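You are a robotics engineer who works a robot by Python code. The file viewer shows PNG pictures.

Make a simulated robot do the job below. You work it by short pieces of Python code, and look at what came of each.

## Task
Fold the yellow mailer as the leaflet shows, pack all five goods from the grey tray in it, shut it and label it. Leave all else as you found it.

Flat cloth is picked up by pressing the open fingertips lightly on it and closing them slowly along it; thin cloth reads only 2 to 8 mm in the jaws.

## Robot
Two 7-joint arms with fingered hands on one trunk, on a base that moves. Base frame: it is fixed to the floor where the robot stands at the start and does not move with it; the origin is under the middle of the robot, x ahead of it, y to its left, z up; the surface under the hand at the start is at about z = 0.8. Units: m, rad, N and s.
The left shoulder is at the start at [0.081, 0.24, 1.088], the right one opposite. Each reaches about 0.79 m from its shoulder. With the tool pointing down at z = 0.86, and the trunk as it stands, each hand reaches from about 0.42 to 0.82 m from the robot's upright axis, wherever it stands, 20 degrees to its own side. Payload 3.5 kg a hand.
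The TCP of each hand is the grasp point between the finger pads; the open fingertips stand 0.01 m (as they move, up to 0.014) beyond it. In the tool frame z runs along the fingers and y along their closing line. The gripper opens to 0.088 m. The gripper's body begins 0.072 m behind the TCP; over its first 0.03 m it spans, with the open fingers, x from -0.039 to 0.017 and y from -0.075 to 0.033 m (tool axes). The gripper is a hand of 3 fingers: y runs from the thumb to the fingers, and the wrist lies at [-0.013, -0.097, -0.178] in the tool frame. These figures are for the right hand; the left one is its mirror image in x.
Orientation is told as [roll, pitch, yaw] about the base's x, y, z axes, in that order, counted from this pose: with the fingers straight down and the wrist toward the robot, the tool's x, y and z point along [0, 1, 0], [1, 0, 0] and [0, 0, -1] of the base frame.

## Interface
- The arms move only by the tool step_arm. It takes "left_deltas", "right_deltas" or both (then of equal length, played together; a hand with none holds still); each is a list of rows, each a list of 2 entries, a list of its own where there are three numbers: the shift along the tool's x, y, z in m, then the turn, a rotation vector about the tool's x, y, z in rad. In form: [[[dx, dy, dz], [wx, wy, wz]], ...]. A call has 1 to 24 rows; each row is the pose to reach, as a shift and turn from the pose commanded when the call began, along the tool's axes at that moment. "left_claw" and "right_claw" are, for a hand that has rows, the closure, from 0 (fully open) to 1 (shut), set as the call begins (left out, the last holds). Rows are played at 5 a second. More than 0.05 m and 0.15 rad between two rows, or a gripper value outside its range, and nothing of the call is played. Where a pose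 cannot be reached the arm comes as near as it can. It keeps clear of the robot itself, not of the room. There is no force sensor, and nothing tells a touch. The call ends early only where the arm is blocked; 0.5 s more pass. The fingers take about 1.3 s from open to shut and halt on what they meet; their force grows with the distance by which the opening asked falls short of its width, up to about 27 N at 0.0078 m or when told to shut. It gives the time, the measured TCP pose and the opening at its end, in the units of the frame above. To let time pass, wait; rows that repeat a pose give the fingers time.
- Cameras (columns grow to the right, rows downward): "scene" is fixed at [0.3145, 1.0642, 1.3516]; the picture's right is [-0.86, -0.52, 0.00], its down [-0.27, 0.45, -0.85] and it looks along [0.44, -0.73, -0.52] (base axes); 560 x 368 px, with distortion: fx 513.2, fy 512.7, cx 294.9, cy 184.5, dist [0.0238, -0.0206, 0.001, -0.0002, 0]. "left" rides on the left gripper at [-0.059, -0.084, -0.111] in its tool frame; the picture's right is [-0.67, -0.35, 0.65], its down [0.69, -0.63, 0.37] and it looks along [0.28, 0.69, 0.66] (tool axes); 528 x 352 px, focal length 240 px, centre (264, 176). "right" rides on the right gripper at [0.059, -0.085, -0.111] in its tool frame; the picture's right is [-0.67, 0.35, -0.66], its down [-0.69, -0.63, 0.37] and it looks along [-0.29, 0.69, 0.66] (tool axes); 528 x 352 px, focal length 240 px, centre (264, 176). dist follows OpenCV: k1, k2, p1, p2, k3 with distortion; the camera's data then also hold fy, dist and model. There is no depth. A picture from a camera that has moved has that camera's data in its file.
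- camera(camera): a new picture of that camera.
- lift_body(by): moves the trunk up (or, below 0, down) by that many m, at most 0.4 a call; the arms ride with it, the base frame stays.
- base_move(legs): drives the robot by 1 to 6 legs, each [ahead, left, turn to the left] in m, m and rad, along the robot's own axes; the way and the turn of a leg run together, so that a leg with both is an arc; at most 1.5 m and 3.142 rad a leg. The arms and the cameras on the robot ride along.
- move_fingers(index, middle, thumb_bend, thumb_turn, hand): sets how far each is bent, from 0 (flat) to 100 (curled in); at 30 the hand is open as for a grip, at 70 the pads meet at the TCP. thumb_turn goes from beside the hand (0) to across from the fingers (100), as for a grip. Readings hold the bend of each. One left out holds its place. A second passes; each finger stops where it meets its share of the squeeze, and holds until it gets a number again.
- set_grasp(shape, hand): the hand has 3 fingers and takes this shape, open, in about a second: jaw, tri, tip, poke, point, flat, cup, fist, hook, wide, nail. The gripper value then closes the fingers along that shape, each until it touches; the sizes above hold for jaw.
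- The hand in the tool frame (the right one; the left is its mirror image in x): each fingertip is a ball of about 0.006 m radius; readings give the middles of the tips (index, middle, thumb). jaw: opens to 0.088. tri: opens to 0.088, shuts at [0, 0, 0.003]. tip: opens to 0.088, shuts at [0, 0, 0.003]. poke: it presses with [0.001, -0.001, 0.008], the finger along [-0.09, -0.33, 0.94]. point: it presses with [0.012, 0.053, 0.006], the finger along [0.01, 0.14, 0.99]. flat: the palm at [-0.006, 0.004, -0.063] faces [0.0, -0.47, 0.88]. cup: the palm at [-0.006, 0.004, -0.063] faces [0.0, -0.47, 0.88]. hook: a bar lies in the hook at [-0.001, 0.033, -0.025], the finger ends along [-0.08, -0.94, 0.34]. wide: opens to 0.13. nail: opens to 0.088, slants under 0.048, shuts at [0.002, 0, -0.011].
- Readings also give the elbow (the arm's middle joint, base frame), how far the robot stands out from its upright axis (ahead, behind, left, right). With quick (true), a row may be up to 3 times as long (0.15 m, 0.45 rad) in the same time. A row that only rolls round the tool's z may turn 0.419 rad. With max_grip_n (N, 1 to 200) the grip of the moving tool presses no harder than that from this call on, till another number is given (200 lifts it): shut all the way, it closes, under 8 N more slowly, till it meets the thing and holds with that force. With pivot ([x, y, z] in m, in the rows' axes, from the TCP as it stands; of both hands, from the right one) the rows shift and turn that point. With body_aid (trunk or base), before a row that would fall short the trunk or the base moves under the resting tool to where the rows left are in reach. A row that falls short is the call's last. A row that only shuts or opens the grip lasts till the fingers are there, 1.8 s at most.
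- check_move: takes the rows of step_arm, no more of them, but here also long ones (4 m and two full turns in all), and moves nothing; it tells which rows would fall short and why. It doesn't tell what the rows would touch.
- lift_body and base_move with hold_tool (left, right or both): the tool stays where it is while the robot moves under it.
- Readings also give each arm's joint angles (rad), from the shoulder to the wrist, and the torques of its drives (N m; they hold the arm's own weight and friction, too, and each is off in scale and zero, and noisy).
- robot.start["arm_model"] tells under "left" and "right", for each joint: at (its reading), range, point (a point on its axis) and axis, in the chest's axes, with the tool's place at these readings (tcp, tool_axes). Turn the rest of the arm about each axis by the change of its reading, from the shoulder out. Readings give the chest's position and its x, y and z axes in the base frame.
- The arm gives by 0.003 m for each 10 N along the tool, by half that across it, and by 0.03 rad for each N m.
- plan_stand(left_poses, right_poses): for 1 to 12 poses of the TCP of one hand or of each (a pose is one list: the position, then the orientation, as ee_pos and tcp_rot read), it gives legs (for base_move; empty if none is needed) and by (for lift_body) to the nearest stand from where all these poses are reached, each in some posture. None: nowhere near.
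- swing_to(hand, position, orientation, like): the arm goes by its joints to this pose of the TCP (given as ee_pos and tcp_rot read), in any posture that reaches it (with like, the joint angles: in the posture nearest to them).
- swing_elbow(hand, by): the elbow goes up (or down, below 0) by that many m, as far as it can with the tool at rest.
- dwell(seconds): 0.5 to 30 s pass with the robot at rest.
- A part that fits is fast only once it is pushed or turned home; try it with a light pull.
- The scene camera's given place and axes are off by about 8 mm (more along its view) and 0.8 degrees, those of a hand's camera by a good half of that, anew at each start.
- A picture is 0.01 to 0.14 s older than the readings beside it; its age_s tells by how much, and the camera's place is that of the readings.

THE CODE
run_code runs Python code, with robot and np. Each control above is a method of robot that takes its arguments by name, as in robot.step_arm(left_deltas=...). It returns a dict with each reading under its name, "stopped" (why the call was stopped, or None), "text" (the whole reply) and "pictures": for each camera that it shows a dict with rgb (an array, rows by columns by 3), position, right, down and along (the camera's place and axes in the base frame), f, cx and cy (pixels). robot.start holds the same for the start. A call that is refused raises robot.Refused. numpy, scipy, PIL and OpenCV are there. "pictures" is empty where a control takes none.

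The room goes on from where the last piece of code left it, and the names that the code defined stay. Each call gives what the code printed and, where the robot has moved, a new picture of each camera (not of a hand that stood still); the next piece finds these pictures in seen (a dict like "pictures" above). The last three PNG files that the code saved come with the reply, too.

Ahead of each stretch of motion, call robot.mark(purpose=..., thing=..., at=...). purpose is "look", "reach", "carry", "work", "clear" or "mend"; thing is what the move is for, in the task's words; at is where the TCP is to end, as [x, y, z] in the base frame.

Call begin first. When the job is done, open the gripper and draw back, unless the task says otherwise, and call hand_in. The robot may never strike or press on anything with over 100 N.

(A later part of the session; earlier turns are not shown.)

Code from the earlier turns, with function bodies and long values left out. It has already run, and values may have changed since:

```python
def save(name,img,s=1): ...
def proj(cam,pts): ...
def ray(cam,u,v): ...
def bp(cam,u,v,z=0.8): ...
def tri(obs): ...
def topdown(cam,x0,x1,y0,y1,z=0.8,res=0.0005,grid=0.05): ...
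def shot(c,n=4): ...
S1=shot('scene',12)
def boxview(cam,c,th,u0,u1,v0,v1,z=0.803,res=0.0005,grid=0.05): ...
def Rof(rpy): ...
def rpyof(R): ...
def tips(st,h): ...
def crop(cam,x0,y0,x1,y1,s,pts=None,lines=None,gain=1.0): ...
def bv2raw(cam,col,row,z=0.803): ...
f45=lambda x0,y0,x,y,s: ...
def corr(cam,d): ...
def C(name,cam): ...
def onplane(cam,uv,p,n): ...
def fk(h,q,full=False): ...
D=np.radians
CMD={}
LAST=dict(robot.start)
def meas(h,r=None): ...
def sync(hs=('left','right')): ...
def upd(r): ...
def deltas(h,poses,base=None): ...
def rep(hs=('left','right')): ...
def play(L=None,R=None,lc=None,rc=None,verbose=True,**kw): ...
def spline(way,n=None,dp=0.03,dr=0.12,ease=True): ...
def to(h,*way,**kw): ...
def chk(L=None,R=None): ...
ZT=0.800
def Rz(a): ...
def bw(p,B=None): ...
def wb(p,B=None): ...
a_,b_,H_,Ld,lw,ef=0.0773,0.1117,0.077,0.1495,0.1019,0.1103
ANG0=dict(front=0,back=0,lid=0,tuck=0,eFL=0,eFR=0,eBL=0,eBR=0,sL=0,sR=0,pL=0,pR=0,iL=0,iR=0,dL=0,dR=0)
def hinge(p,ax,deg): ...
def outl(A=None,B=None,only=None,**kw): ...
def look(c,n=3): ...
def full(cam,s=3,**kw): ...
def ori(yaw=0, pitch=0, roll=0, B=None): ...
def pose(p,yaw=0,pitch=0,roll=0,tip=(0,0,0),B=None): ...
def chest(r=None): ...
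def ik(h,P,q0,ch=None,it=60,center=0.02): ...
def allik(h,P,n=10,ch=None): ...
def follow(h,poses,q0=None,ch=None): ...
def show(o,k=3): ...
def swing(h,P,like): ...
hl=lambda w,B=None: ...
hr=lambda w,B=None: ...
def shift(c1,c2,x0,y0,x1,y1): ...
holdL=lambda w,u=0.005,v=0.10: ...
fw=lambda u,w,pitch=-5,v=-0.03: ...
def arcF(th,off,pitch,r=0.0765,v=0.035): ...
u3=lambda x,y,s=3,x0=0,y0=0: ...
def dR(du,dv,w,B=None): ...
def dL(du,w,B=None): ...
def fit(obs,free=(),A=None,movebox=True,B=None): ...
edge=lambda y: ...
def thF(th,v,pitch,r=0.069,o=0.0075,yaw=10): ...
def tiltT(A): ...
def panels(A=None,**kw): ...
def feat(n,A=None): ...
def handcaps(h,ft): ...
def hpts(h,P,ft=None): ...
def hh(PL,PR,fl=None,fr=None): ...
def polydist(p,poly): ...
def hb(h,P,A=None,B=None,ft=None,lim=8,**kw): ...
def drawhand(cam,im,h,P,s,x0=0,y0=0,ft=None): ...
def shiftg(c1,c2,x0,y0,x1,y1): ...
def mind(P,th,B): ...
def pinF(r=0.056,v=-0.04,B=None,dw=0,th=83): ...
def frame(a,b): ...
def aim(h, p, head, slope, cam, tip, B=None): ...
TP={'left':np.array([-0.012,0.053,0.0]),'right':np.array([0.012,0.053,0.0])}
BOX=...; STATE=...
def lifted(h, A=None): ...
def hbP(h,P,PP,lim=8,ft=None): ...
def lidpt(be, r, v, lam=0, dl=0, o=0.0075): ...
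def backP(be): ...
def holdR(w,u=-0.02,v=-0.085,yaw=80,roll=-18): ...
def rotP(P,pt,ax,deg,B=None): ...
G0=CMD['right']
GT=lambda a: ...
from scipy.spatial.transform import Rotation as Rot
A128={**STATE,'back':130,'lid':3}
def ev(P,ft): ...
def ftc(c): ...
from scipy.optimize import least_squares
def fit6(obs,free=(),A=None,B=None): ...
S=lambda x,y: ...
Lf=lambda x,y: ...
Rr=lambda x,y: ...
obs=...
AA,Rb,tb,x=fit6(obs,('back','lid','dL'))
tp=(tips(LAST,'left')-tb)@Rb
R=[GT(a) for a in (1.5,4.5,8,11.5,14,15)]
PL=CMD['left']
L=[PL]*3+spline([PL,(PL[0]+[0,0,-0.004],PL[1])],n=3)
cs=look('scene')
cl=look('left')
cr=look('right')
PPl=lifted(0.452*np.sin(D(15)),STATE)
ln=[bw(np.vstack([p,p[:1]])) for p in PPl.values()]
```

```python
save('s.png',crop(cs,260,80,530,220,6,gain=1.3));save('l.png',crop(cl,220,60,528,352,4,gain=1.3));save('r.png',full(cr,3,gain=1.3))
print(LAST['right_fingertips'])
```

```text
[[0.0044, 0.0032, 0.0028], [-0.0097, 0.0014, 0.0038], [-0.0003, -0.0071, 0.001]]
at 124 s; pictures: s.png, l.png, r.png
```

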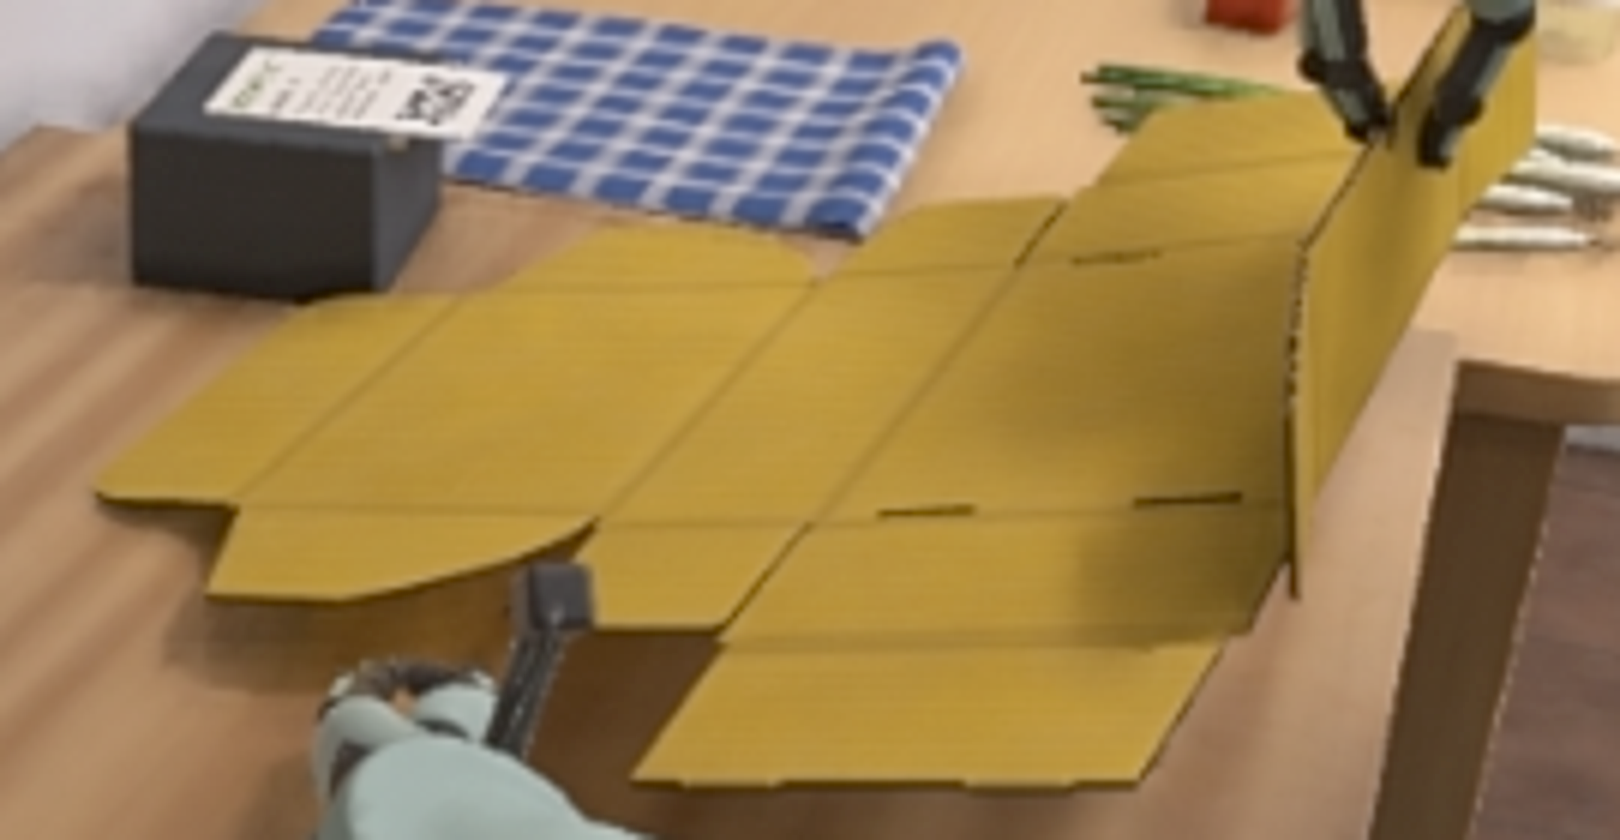

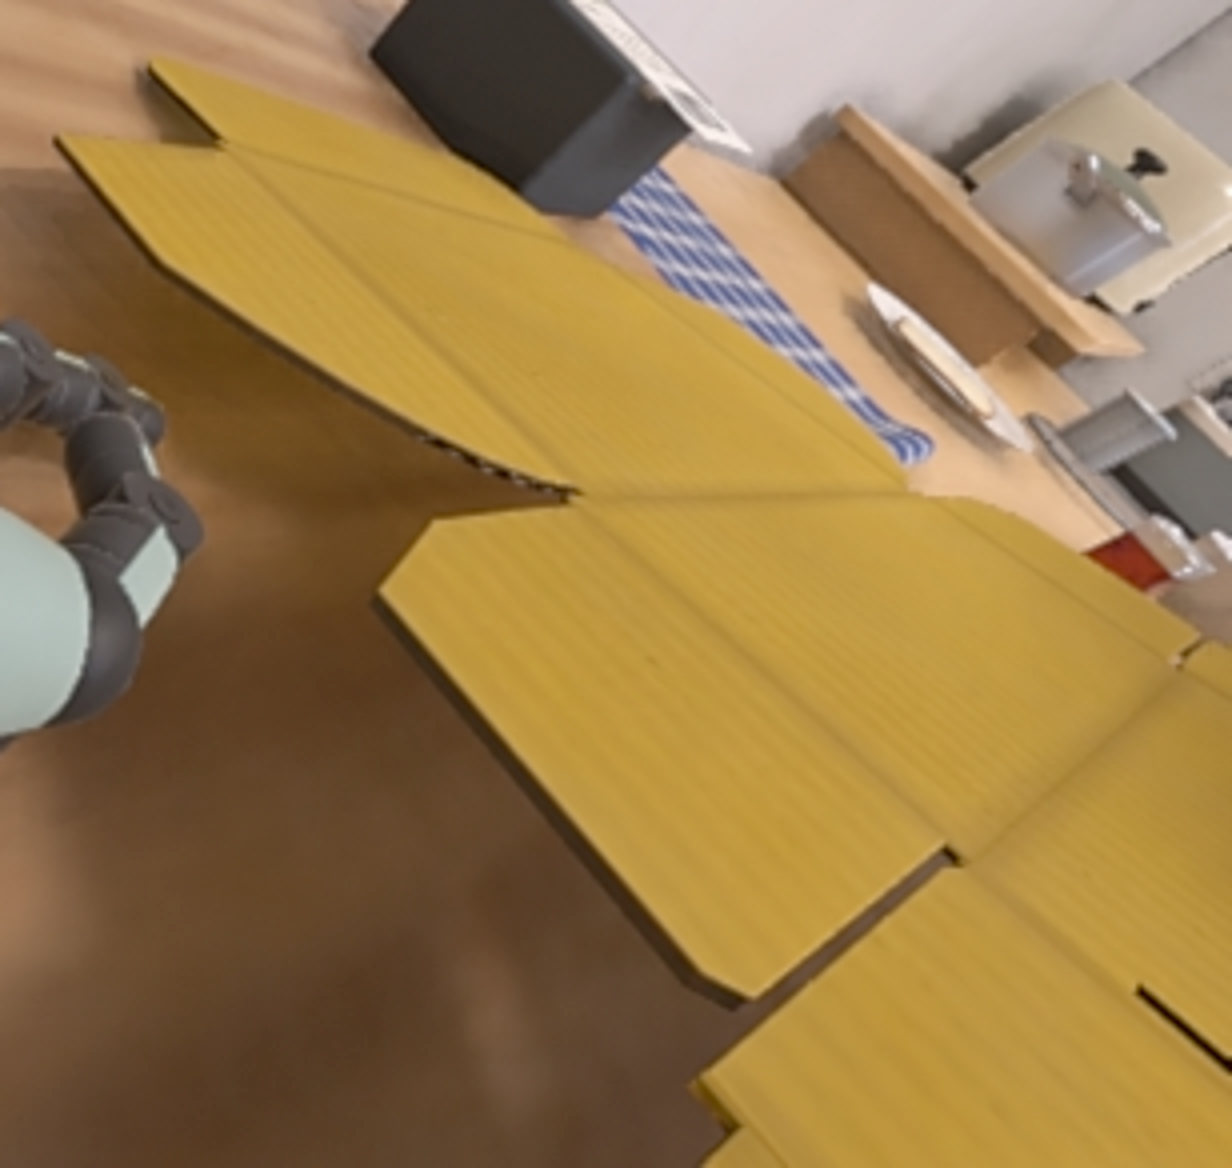

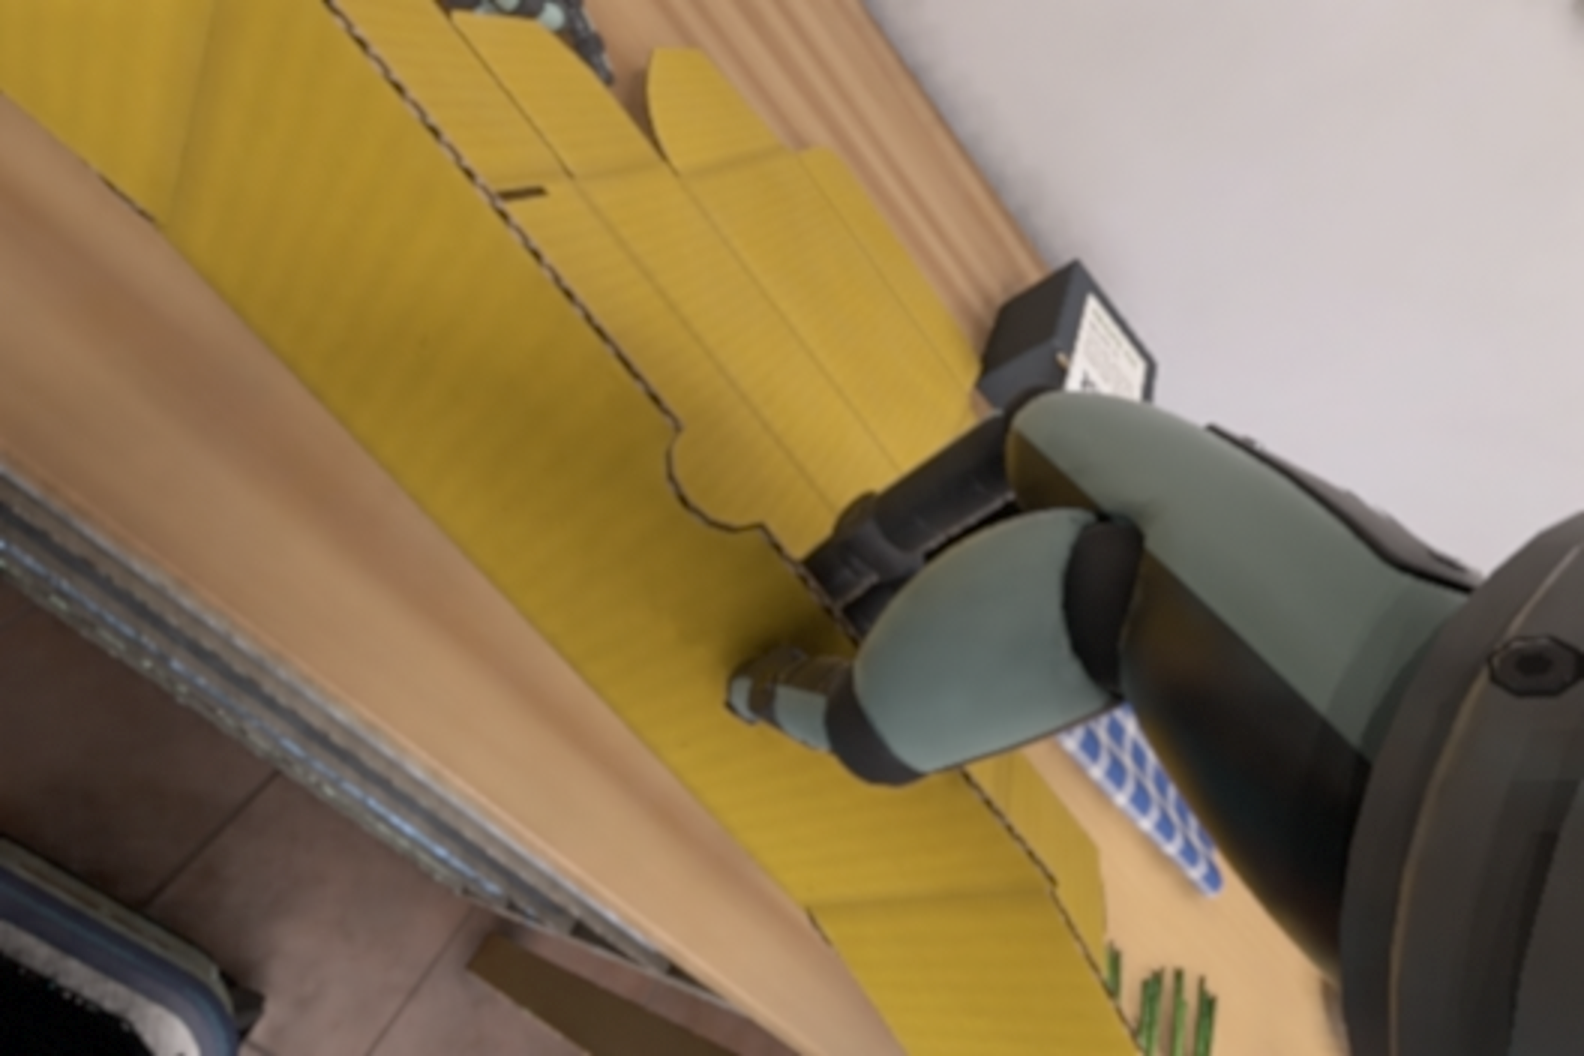

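```python
S=lambda x,y:u3(x,y,6,260,80);Lf=lambda x,y:u3(x,y,4,220,60);Rr=lambda x,y:u3(x,y,3)
obs=[(cs,'B2L',S(879,514)),(cs,'B1L',S(974,509)),(cs,'F1L',S(1134,502)),(cs,'F2L',S(1243,496)),(cs,'B2R',S(1072,263)),(cs,'B1R',S(1160,253)),
(cs,('lid',3),S(232,503)),(cs,('lid',2),S(455,296)),(cs,('lid',1),S(815,283)),(cs,('lid',0),S(598,517)),(cs,('dL',4),S(206,594)),(cs,('dL',3),S(350,597)),
(cl,('lid',3),Lf(224,141)),(cl,('dL',4),Lf(58,136)),(cl,('dL',3),Lf(162,261)),(cl,('lid',0),Lf(585,493)),(cl,('lid',1),Lf(908,491)),(cl,'B2L',Lf(1141,988)),
(cr,'B2L',Rr(546,190)),(cr,('lid',0),Rr(677,174)),(cr,('lid',3),Rr(797,151))]
AA,Rb,tb,x=fit6(obs,('back','lid','dL','tuck'))
tp=(tips(LAST,'left')-tb)@Rb;print(tp)
for n in ('base','lid','tuck','dL'): print(n,np.round(panels(AA)[n]@Rb.T+tb,3).tolist())
print('pinch in blank',(meas('right')[0]-tb)@Rb)
print(shiftg(S1,cs,280,82,345,118))
```

```text
xy [0.5197 0.1247] yaw 1.0 dz 0.0951 rx,ry [-0.6 18.1] {'back': np.float64(2.4), 'lid': np.float64(2.7), 'dL': np.float64(-0.2), 'tuck': np.float64(0.0)} res [ 0.1  0.4  0.2  0.3  0.  -0.  -0.5 -0.   0.5  0.4  0.1  0.6 -0.7  0.6  2.9 -0.5  0.6  0.8  1.2  0.1  0.6  0.1 -0.5  0.6 -1.7 -1.4 -0.3 -0.7  0.8  0.6  0.7
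 -0.6  1.  -0.4  0.1 -1.8 -1.4  0.9 -1.1  1.6 -2.3 -1. ]
[[ 0.2022  0.1744 -0.0137]
 [ 0.1515  0.2352 -0.0183]
 [ 0.177   0.1981 -0.0042]]
base [[0.592, 0.238, 0.872], [0.596, 0.014, 0.874], [0.449, 0.012, 0.922], [0.445, 0.235, 0.92]]
lid [[0.666, 0.229, 0.851], [0.67, 0.025, 0.853], [0.815, 0.027, 0.82], [0.812, 0.231, 0.818]]
tuck [[0.812, 0.227, 0.818], [0.815, 0.031, 0.82], [0.872, 0.033, 0.807], [0.884, 0.045, 0.804], [0.881, 0.215, 0.802], [0.868, 0.227, 0.805]]
dL [[0.668, 0.229, 0.851], [0.673, 0.249, 0.849], [0.69, 0.269, 0.845], [0.727, 0.297, 0.836], [0.78, 0.298, 0.824], [0.806, 0.231, 0.819]]
pinch in blank [-0.0809 -0.0402  0.0562]
[0.0056 0.0068]
at 124 s; pictures: none, as the robot has not moved
```

```python
pin=meas('right')[0].copy()
def rotW(P,c,deg): Rw=Rz(D(deg));return (c+Rw@(P[0]-c),Rw@P[1])
def plateW(dy):
    Rw=Rz(D(dy));return {n:((p@Rb.T+tb)-pin)@Rw.T+pin for n,p in panels(AA).items()}
def hbW(h,P,PW,lim=8,ft=None): return hbP(h,P,{n:wb(p) for n,p in PW.items()},lim,ft)
for dy in (0,3,6): print(dy,hbW('left',CMD['left'],plateW(dy),12))
Bn=[0.5076,0.1286,D(7)]
for u,v,w,hd,sl,ca in [(0.2,0.11,0.016,-68,15,10),(0.19,0.11,0.016,-68,15,10),(0.19,0.11,0.02,-72,13,10),(0.18,0.10,0.02,-72,13,10),(0.18,0.10,0.022,-78,13,15),(0.17,0.10,0.025,-80,12,15),(0.19,0.12,0.014,-72,18,10)]:
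    P=aim('left',(u,v,w),hd,sl,(-np.sin(D(ca)),0,np.cos(D(ca))),TP['left'],Bn);o=follow('left',[P,P])[-1]
    print((u,v,w,hd,sl,ca),hbW('left',P,plateW(6),7),np.round(o[0],2),round(o[1],4),np.round(o[3],2))
p,r_,n_=hpts('left',backP(20)[0]);q=wb(p)
for nm in np.unique(n_):
    k=np.argmax((q[:,2]+r_)*(n_==nm));print(nm,np.round(q[k],3),r_[k])
```

```text
0 {'table:ix3': 10, 'table:mid1': 4, 'table:mid2': 5, 'table:palm': 5}
3 {'dL:ix2': 11, 'dL:ix3': 12, 'table:ix3': 10, 'table:mid1': 4, 'table:mid2': 5, 'table:palm': 5}
6 {'dL:ix1': 6, 'dL:ix2': 4, 'dL:ix3': 9, 'dL:th3': 9, 'table:ix3': 10, 'table:mid1': 4, 'table:mid2': 5, 'table:palm': 5}
(0.2, 0.11, 0.016, -68, 15, 10) {'eBL:th1': 4, 'dL:ix1': -6, 'dL:ix2': 1, 'dL:palm': 4, 'dL:th3': 5, 'table:mid1': 3, 'table:mid2': 4} [ 0.88  0.45 -0.16  1.02  1.97 -1.4   0.53] 0.0 [0.3  0.45 0.89]
(0.19, 0.11, 0.016, -68, 15, 10) {'eBL:th1': 1, 'eBL:th2': 7, 'iL:wrist': 6, 'dL:ix1': -2, 'dL:ix2': 3, 'table:mid1': 3, 'table:mid2': 4} [ 0.84  0.47 -0.17  1.09  1.98 -1.38  0.55] 0.0 [0.29 0.45 0.89]
(0.19, 0.11, 0.02, -72, 13, 10) {'eBL:th1': 2, 'eBL:th2': 6, 'dL:ix1': -5, 'dL:ix2': 0, 'dL:th3': 4, 'table:mid1': 5, 'table:mid2': 6} [ 0.89  0.42 -0.09  0.97  2.02 -1.53  0.49] 0.0 [0.3  0.44 0.89]
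(0.18, 0.1, 0.02, -72, 13, 10) {'eBL:th1': -2, 'iL:wrist': 6, 'dL:ix1': -4, 'dL:ix2': 2, 'dL:palm': 5, 'dL:th3': 7, 'table:mid1': 5, 'table:mid2': 6} [ 0.85  0.43 -0.13  1.05  2.02 -1.48  0.52] 0.0 [0.29 0.44 0.89]
(0.18, 0.1, 0.022, -78, 13, 15) {'eBL:th1': 0, 'eBL:th2': 5, 'dL:ix1': -8, 'dL:ix2': -2, 'dL:palm': 3, 'dL:th3': 5, 'table:mid1': 7} [ 0.95  0.39 -0.05  0.88  2.05 -1.65  0.37] 0.0 [0.32 0.43 0.9 ]
(0.17, 0.1, 0.025, -80, 12, 15) {'eBL:th1': -2, 'eBL:th2': 5, 'eBL:th3': 7, 'dL:ix1': -7, 'dL:ix2': -3, 'dL:palm': 7, 'dL:th3': 7} [ 0.94  0.39 -0.03  0.9   2.08 -1.71  0.38] 0.0 [0.31 0.43 0.9 ]
(0.19, 0.12, 0.014, -72, 18, 10) {'eBL:th1': 4, 'dL:ix1': -1, 'dL:ix2': 3, 'table:mid1': 4, 'table:mid2': 5} [ 0.91  0.47 -0.15  0.99  2.01 -1.52  0.54] 0.0 [0.3  0.45 0.9 ]
brk [0.108 0.284 0.142] 0.008
cam [0.103 0.286 0.147] 0.018
ix1 [0.21  0.206 0.074] 0.008
ix2 [0.221 0.17  0.065] 0.0072
ix3 [0.218 0.148 0.059] 0.0062
mid1 [0.214 0.212 0.053] 0.008
mid2 [0.171 0.195 0.047] 0.0072
mid3 [0.175 0.207 0.053] 0.0062
palm [0.168 0.256 0.081] 0.013
ring [0.154 0.276 0.093] 0.014
th1 [0.165 0.231 0.068] 0.012
th2 [0.167 0.2   0.064] 0.0075
th3 [0.194 0.165 0.066] 0.0062
wrist [0.132 0.354 0.09 ] 0.04
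at 124 s; pictures: none, as the robot has not moved
```

```python
def aimL(p,hd,sl,ca,B=None): return aim('left',p,hd,sl,(-np.sin(D(ca)),0,np.cos(D(ca))),TP['left'],B)
P1=aimL((0.19,0.12,0.014),-72,18,10,Bn)
Bn2=[Bn[0]+0.008,Bn[1]+0.001,Bn[2]]
P2=aimL((0.205,0.112,0.055),-72,2,14,Bn2)
Gup=rotW(CMD['right'],pin,6)
G1=rotW(G0,G0[0],6);G1=(G1[0]+[0.008,0.001,0.0005],G1[1]);G2=rotP(G1,(-a_,0,0),(0,1,0),-9,Bn2)
L=spline([CMD['left'],P1],n=4)+spline([P1,P2],n=4)+[P2]*4
R=spline([CMD['right'],Gup],n=3)+[Gup]*2+spline([Gup,G2],n=7)
chk(L,R)
print([hb('left',p,lim=4,A={'front':90},B=[5,5,0]) for p in L[::2]])
robot.mark(purpose='reach',thing='back wall of the yellow mailer',at=[float(x) for x in P2[0]])
r=play(L,R)
cs=look('scene');cl=look('left');cr=look('right')
save('s.png',crop(cs,260,80,530,240,6,gain=1.3));save('l.png',full(cl,3,gain=1.3));save('r.png',full(cr,3,gain=1.3))
```

```text
every row is in reach
left fingertips at the last pose, as now bent (base frame): [[0.706, 0.268, 0.855], [0.663, 0.333, 0.848], [0.685, 0.295, 0.864]]
right fingertips at the last pose, as now bent (base frame): [[0.433, 0.086, 0.855], [0.434, 0.071, 0.855], [0.424, 0.078, 0.854]]
[{}, {'table:mid1': 4}, {}, {}, {}, {}]
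  left p [0.6552 0.287  0.8416] err mm [-1.3  2.3  0.7] rot [-0.     0.001  0.003] gap 0.0807 bend [30.0, 100.0, 99.0, 87.0] tq [16.0, 4.99, 3.87, 4.72, 0.92, 0.54, 0.1]
  right p [0.4303 0.0823 0.8602] err mm [-0.8  3.7  2.4] rot [ 0.005 -0.001 -0.006] gap 0.0 bend [71.0, 72.0, 67.0, 100.0] tq [2.44, 1.64, 1.15, 2.72, 0.25, -0.1, -0.16]
at 128 s; pictures: scene, right, left, s.png, l.png, r.png
```

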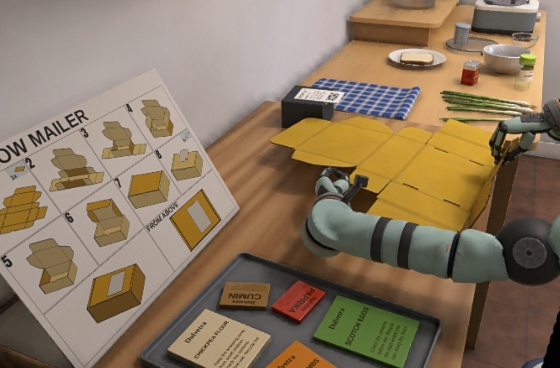

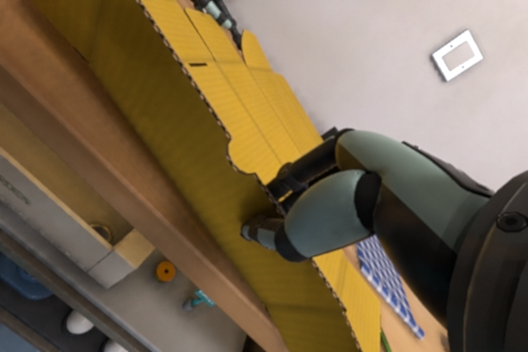

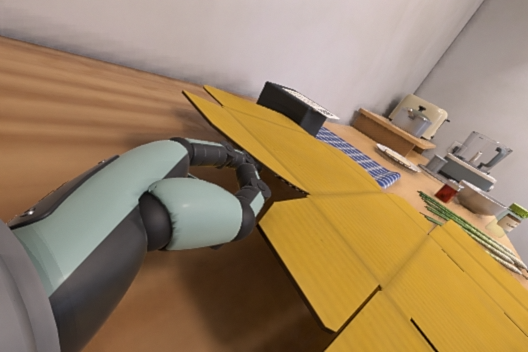

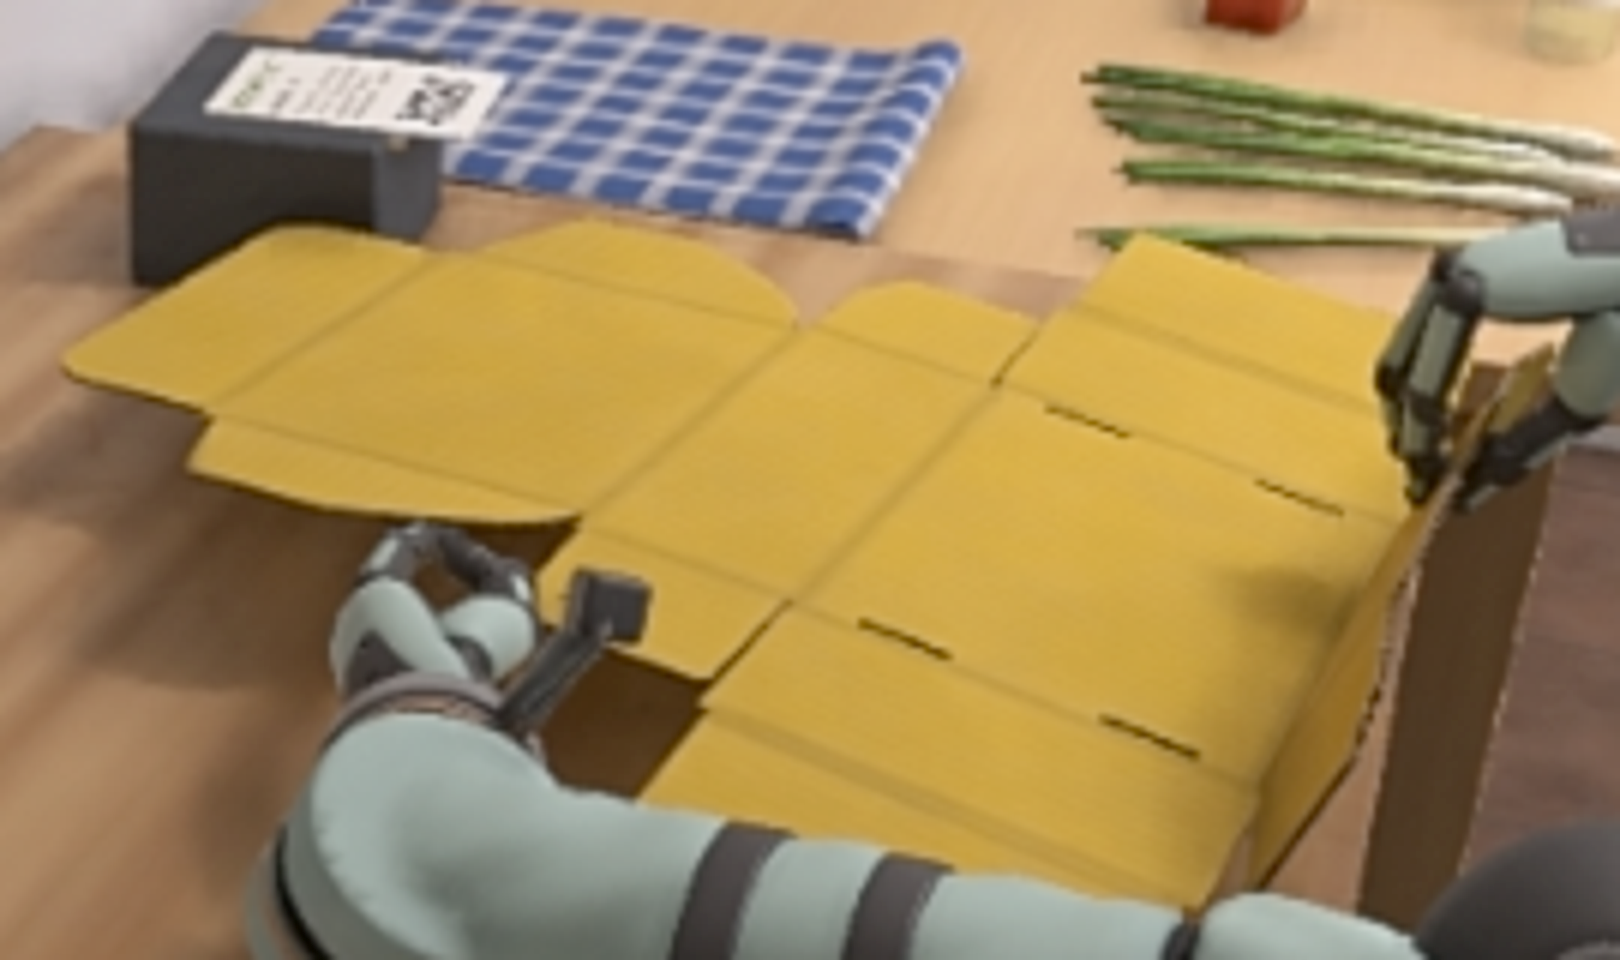

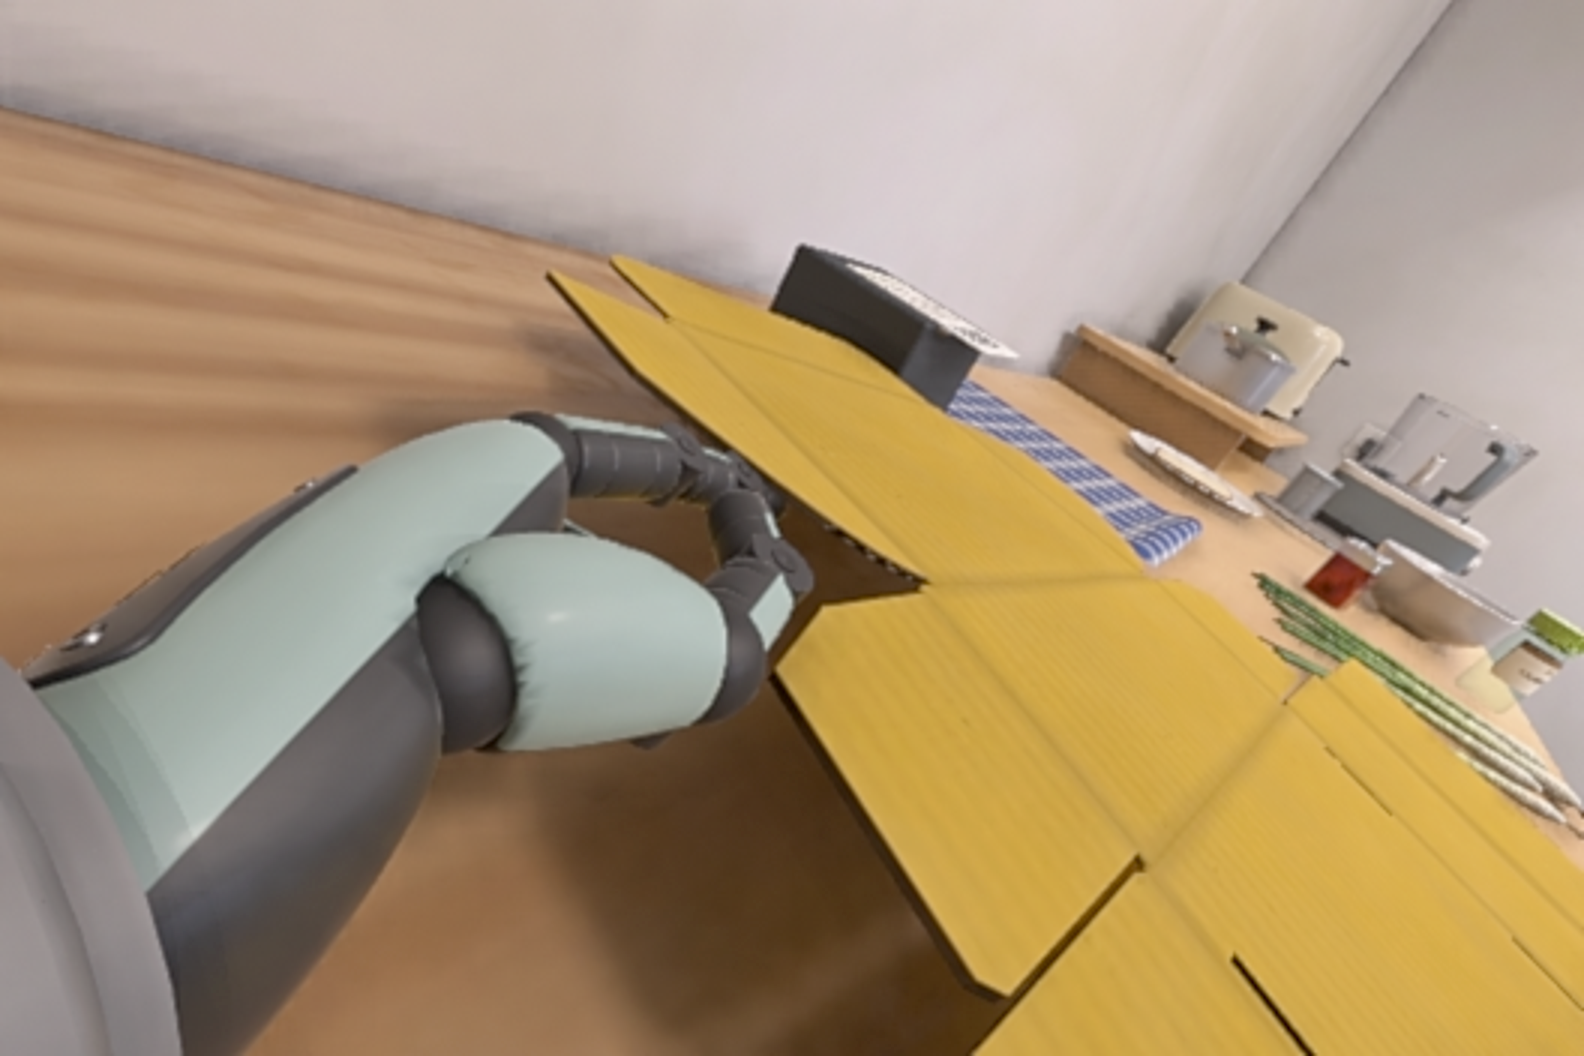

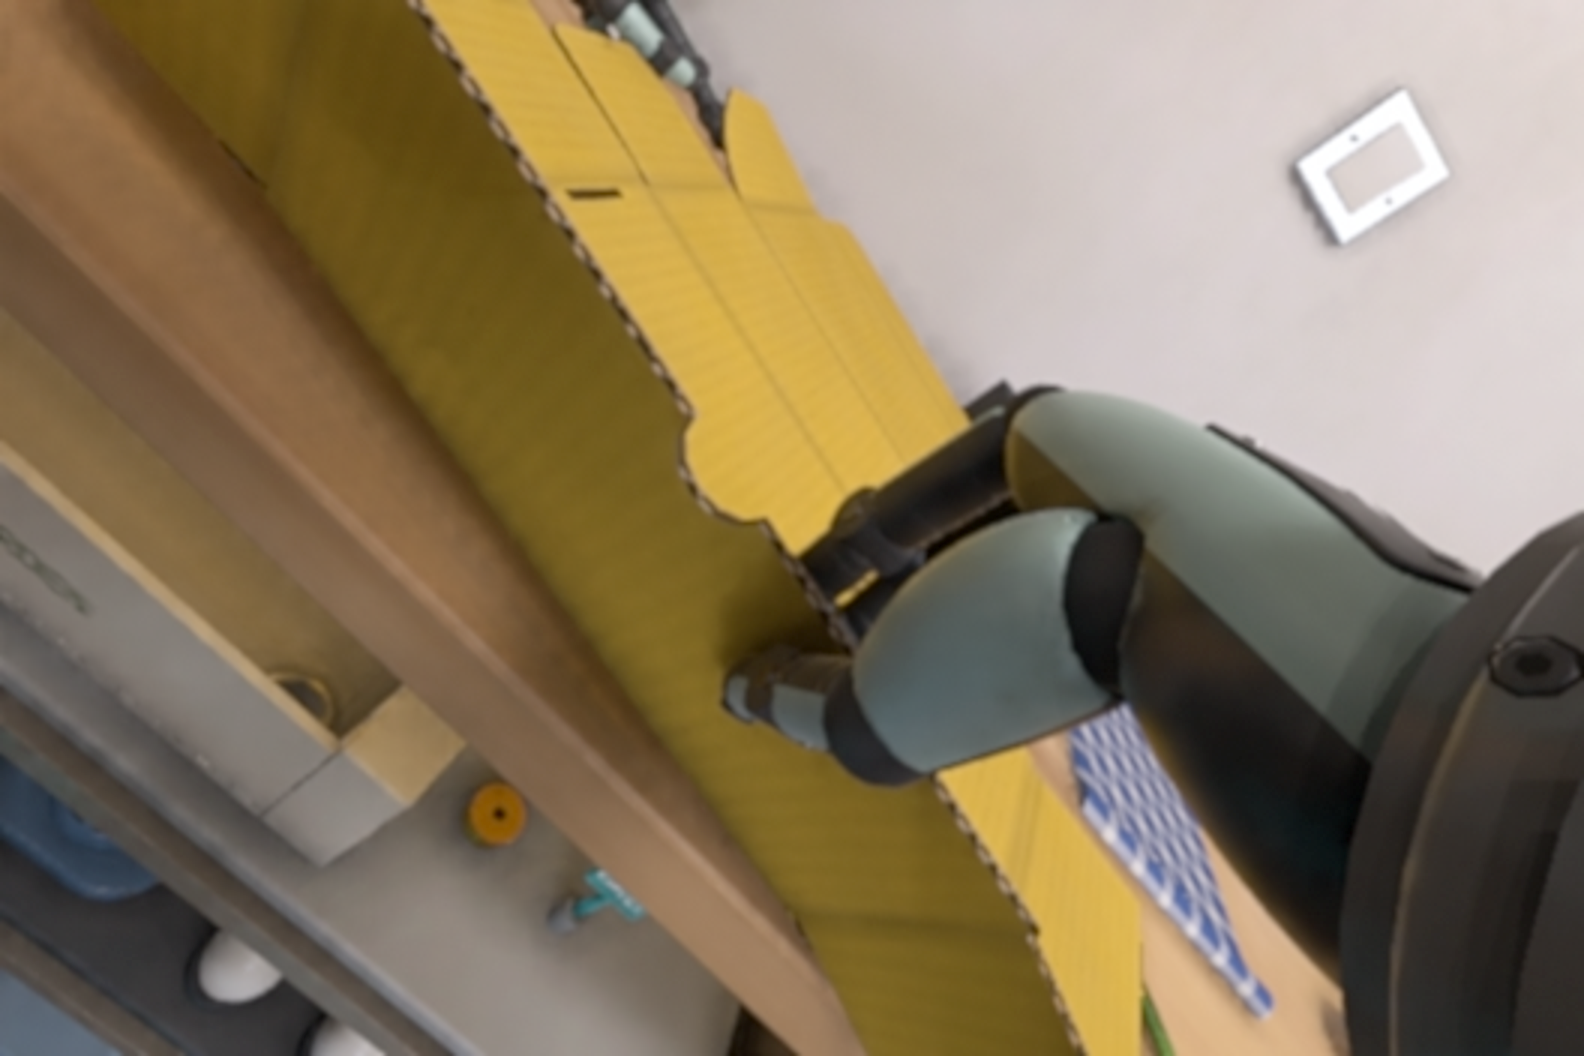

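```python
S=lambda x,y:u3(x,y,6,260,80);Lf=lambda x,y:u3(x,y,3);Rr=lambda x,y:u3(x,y,3)
obs=[(cs,'B2L',S(859,622)),(cs,'B1L',S(949,655)),(cs,'F1L',S(1101,717)),(cs,'F2L',S(1198,754)),(cs,'B2R',S(1046,407)),(cs,'B1R',S(1128,436)),(cs,'F1R',S(1256,481)),(cs,'F2R',S(1343,513)),
(cs,('lid',3),S(206,412)),(cs,('lid',2),S(432,251)),(cs,('lid',1),S(800,325)),(cs,('lid',0),S(583,515)),(cs,('dL',4),S(189,465)),(cs,('dL',3),S(318,503)),(cs,('iR',1),S(1140,233)),
(cl,('lid',3),Lf(668,317)),(cl,('dL',4),Lf(551,272)),(cl,('dL',3),Lf(636,373)),(cl,('lid',0),Lf(932,582)),(cl,('lid',1),Lf(1143,574)),(cl,'B2L',Lf(1235,957)),
(cr,'B2L',Rr(620,194)),(cr,'B1L',Rr(568,193)),(cr,('lid',0),Rr(743,202)),(cr,('lid',3),Rr(824,218))]
AA,Rb,tb,x=fit6(obs,('back','lid','dL','tuck','sR'))
def inpanel(pw,n,AA,Rb,tb):
    P=panels(AA)[n];nn=np.cross(P[1]-P[0],P[2]-P[1]);nn/=np.linalg.norm(nn);nn*=np.sign(nn[2]);q=(pw-tb)@Rb;return q,(q-P[0])@nn
print(inpanel(tips(LAST,'left'),'dL',AA,Rb,tb))
for n in ('base','lid','tuck','dL','iR'): print(n,np.round(panels(AA)[n]@Rb.T+tb,3).tolist())
print('pinch in blank',(meas('right')[0]-tb)@Rb,LAST['right_fingertips'])
print(shiftg(S1,cs,280,82,345,112))
```

```text
xy [0.5223 0.1269] yaw 0.5 dz 0.0213 rx,ry [ 4.6 -7.4] {'back': np.float64(-1.4), 'lid': np.float64(-5.0), 'dL': np.float64(9.5), 'tuck': np.float64(96.8), 'sR': np.float64(6.0)} res [-0.9  0.  -0.6  0.4 -0.9 -0.4 -0.7 -0.3 -0.3  0.2 -0.5 -0.   0.   0.1 -0.3 -0.4 -1.1  0.4  2.9  0.1 -0.6  1.2  0.1  0.3 -1.   0.8  1.2  1.1 -0.5 -0.1 -0.7
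 -0.3 -0.5 -0.1  1.  -0.2  0.9  0.4  1.8  0.7  0.  -0.4  0.5 -0.1  0.1  0.6 -0.7  0.1 -0.4 -1.5]
(array([[ 0.1848,  0.1423, -0.0023],
       [ 0.1431,  0.2085, -0.0082],
       [ 0.166 ,  0.1705,  0.0076]]), array([-0.0058, -0.0272, -0.0029]))
base [[0.597, 0.238, 0.842], [0.6, 0.016, 0.825], [0.447, 0.015, 0.805], [0.444, 0.238, 0.822]]
lid [[0.674, 0.229, 0.85], [0.677, 0.026, 0.833], [0.826, 0.028, 0.836], [0.823, 0.231, 0.852]]
tuck [[0.823, 0.227, 0.851], [0.826, 0.032, 0.836], [0.818, 0.028, 0.893], [0.816, 0.039, 0.907], [0.813, 0.209, 0.92], [0.815, 0.222, 0.909]]
dL [[0.676, 0.229, 0.85], [0.681, 0.249, 0.855], [0.698, 0.268, 0.86], [0.737, 0.295, 0.867], [0.791, 0.296, 0.868], [0.817, 0.231, 0.852]]
iR [[0.597, -0.07, 0.826], [0.594, -0.146, 0.828], [0.454, -0.147, 0.809], [0.451, -0.071, 0.807]]
pinch in blank [-0.0864 -0.0401  0.0538] [[0.0055, 0.003, 0.0033], [-0.0089, -0.0001, 0.0008], [0.0011, -0.0084, 0.0022]]
[0.0025 0.0147]
at 128 s; pictures: none, as the robot has not moved
```

```python
AA['tuck']=0
BOX[:]=[0.5228,0.1269,D(0.5)]
PW={n:p@Rb.T+tb for n,p in panels(AA).items()}
tipw=CMD['left'][0]+CMD['left'][1]@TP['left'];print(wb(tipw))
Q1=aimL((0.2215,0.1385,0.0565),-72,2,14)
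print(hbW('left',CMD['left'],PW,6),hbW('left',Q1,PW,6),inpanel((Q1[0]+np.array(LAST['left_fingertips'])@Q1[1].T),'dL',AA,Rb,tb))
print(np.round(Rot.from_matrix(Q1[1]@CMD['left'][1].T).as_rotvec(),3))
for c,u,yaw,pitch in [(0.55,-0.04,6,0),(0.55,-0.04,6,6),(0.55,-0.04,6,9),(0.6,-0.036,6,9),(0.55,-0.044,0,6)]:
    P=pose((u,0.095,0.0155),yaw,pitch,0);f=ftc(c)
    o=follow('right',spline([CMD['right'],P],n=8))[-1]
    print(c,u,yaw,pitch,{k:v for k,v in hb('right',P,A128,ft=f,lim=6).items() if not k.startswith('table')},np.round(o[0],2),round(o[1],4),np.round(o[3],2))
```

```text
[0.1838 0.1372 0.055 ]
{'eBL:th1': 5, 'eBL:th2': -1, 'eBL:th3': 0, 'dL:ix2': -2, 'dL:ix3': -1} {'dL:ix1': -1, 'dL:ix2': -3, 'dL:ix3': -2, 'dL:th3': 2} (array([[ 0.2237,  0.1409, -0.0064],
       [ 0.1899,  0.2114, -0.0138],
       [ 0.2082,  0.1712,  0.0028]]), array([-0.0054, -0.0279, -0.003 ]))
[-0.    -0.    -0.113]
0.55 -0.04 6 0 {'base:ix3': 0, 'base:mid3': -1, 'base:th3': 0, 'front:th1': 0, 'front:th2': 0, 'front:th3': 1, 'lid:mid1': 4, 'lid:palm': -1, 'lid:ring': -1, 'lid:wrist': -2, 'tuck:wrist': -13, 'sL:ix3': 4, 'dL:palm': 2, 'dL:ring': 4} [ 0.75 -0.16 -0.7   1.76  0.57 -2.34  1.71] 0.0 [ 0.3  -0.03  0.84]
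0.55 -0.04 6 6 {'base:ix3': 2, 'base:mid3': 2, 'base:th3': -3, 'front:th1': -4, 'front:th2': -1, 'front:th3': 0, 'lid:palm': 2, 'sL:ix3': 6, 'dL:palm': 5} [ 0.71 -0.14 -0.76  1.8   0.41 -2.24  1.66] 0.0 [ 0.29 -0.04  0.84]
0.55 -0.04 6 9 {'base:ix3': 4, 'base:mid3': 3, 'base:th3': -4, 'front:th1': -6, 'front:th2': -2, 'front:th3': 0, 'lid:palm': 4} [ 0.7  -0.13 -0.79  1.81  0.34 -2.19  1.65] 0.0 [ 0.29 -0.04  0.83]
0.6 -0.036 6 9 {'base:ix3': 3, 'base:mid3': 3, 'base:th3': -4, 'front:th1': -2, 'front:th2': 3, 'front:th3': 5, 'lid:mid1': 6, 'lid:palm': 1, 'dL:palm': 4} [ 0.71 -0.12 -0.79  1.8   0.35 -2.18  1.65] 0.0 [ 0.29 -0.04  0.83]
0.55 -0.044 0 6 {'base:ix3': 2, 'base:mid3': 2, 'base:th3': -3, 'front:th1': -8, 'front:th2': -5, 'front:th3': -4, 'lid:palm': 6, 'eFL:th1': 3} [ 0.69 -0.2  -0.75  1.76  0.34 -2.3   1.74] 0.0 [ 0.28 -0.02  0.84]
at 128 s; pictures: none, as the robot has not moved
```

```python
robot.mark(purpose='reach',thing='back wall of the yellow mailer',at=[float(x) for x in Q1[0]])
HB=lambda w,pitch=1:pose((-0.040,0.092,w),6,pitch,0)
PR=CMD['right']
up=(PR[0]+[-0.008,0,0.045],PR[1])
way=spline([PR,up,pose((-0.058,0.0,0.125),6,8),pose((-0.046,0.075,0.10),6,5),HB(0.05,3)],dp=0.035)+spline([HB(0.05,3),HB(0.0105)],n=5)
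chk(None,way)
r=play(to('left',Q1,n=3),None,verbose=False)
robot.mark(purpose='reach',thing='base of the yellow mailer',at=[float(x) for x in HB(0.0105)[0]])
r=play(None,[PR]*2+way,rc=0.55)
rep(['left']);print(wb(tips(LAST,'right')),LAST['right_elbow'],LAST['right_joint angles'])
cs=look('scene');cl=look('left');cr=look('right')
A={**STATE,'back':24,'lid':3,'dL':10}
save('s.png',crop(cs,260,60,530,240,6,gain=1.3,lines=outl(A)));save('l.png',full(cl,2.5,gain=1.3,lines=outl(A)))
```

```text
right hand would fall short: row 1, 2, 4, 5, 6 (row 1: joint 4 at its end (1 is at the shoulder); short by 0.025 m and 0.0 rad; another posture of the arm reaches the last pose; with body_aid the robot looks for a place from which the rows are in reach)
right fingertips at the last pose, as now bent (base frame): [[0.484, 0.226, 0.807], [0.482, 0.211, 0.809], [0.474, 0.22, 0.808]]
  right p [0.43   0.0798 0.8598] err mm [ -52.  -138.7   49.3] rot [ 0.03  -0.256  0.129] gap 0.0396 bend [52.0, 52.0, 52.0, 100.0] tq [3.56, -0.11, 1.25, 4.76, -0.19, 0.08, -0.05]
  left p [0.675  0.2889 0.8416] err mm [-21.7  -2.7  -0.8] rot [-0.001  0.005  0.062] gap 0.0807 bend [29.0, 100.0, 99.0, 87.0] tq [15.89, 5.07, 1.93, 3.7, 0.65, 0.11, 0.09]
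[[-0.0693 -0.0352  0.0641]
 [-0.0652 -0.0495  0.064 ]
 [-0.1185 -0.0528  0.0506]] [0.3047, -0.1857, 0.8253] [0.607, 0.349, -0.892, 2.519, 0.738, -2.541, 1.888]
at 131 s; pictures: scene, right, left, s.png, l.png
```

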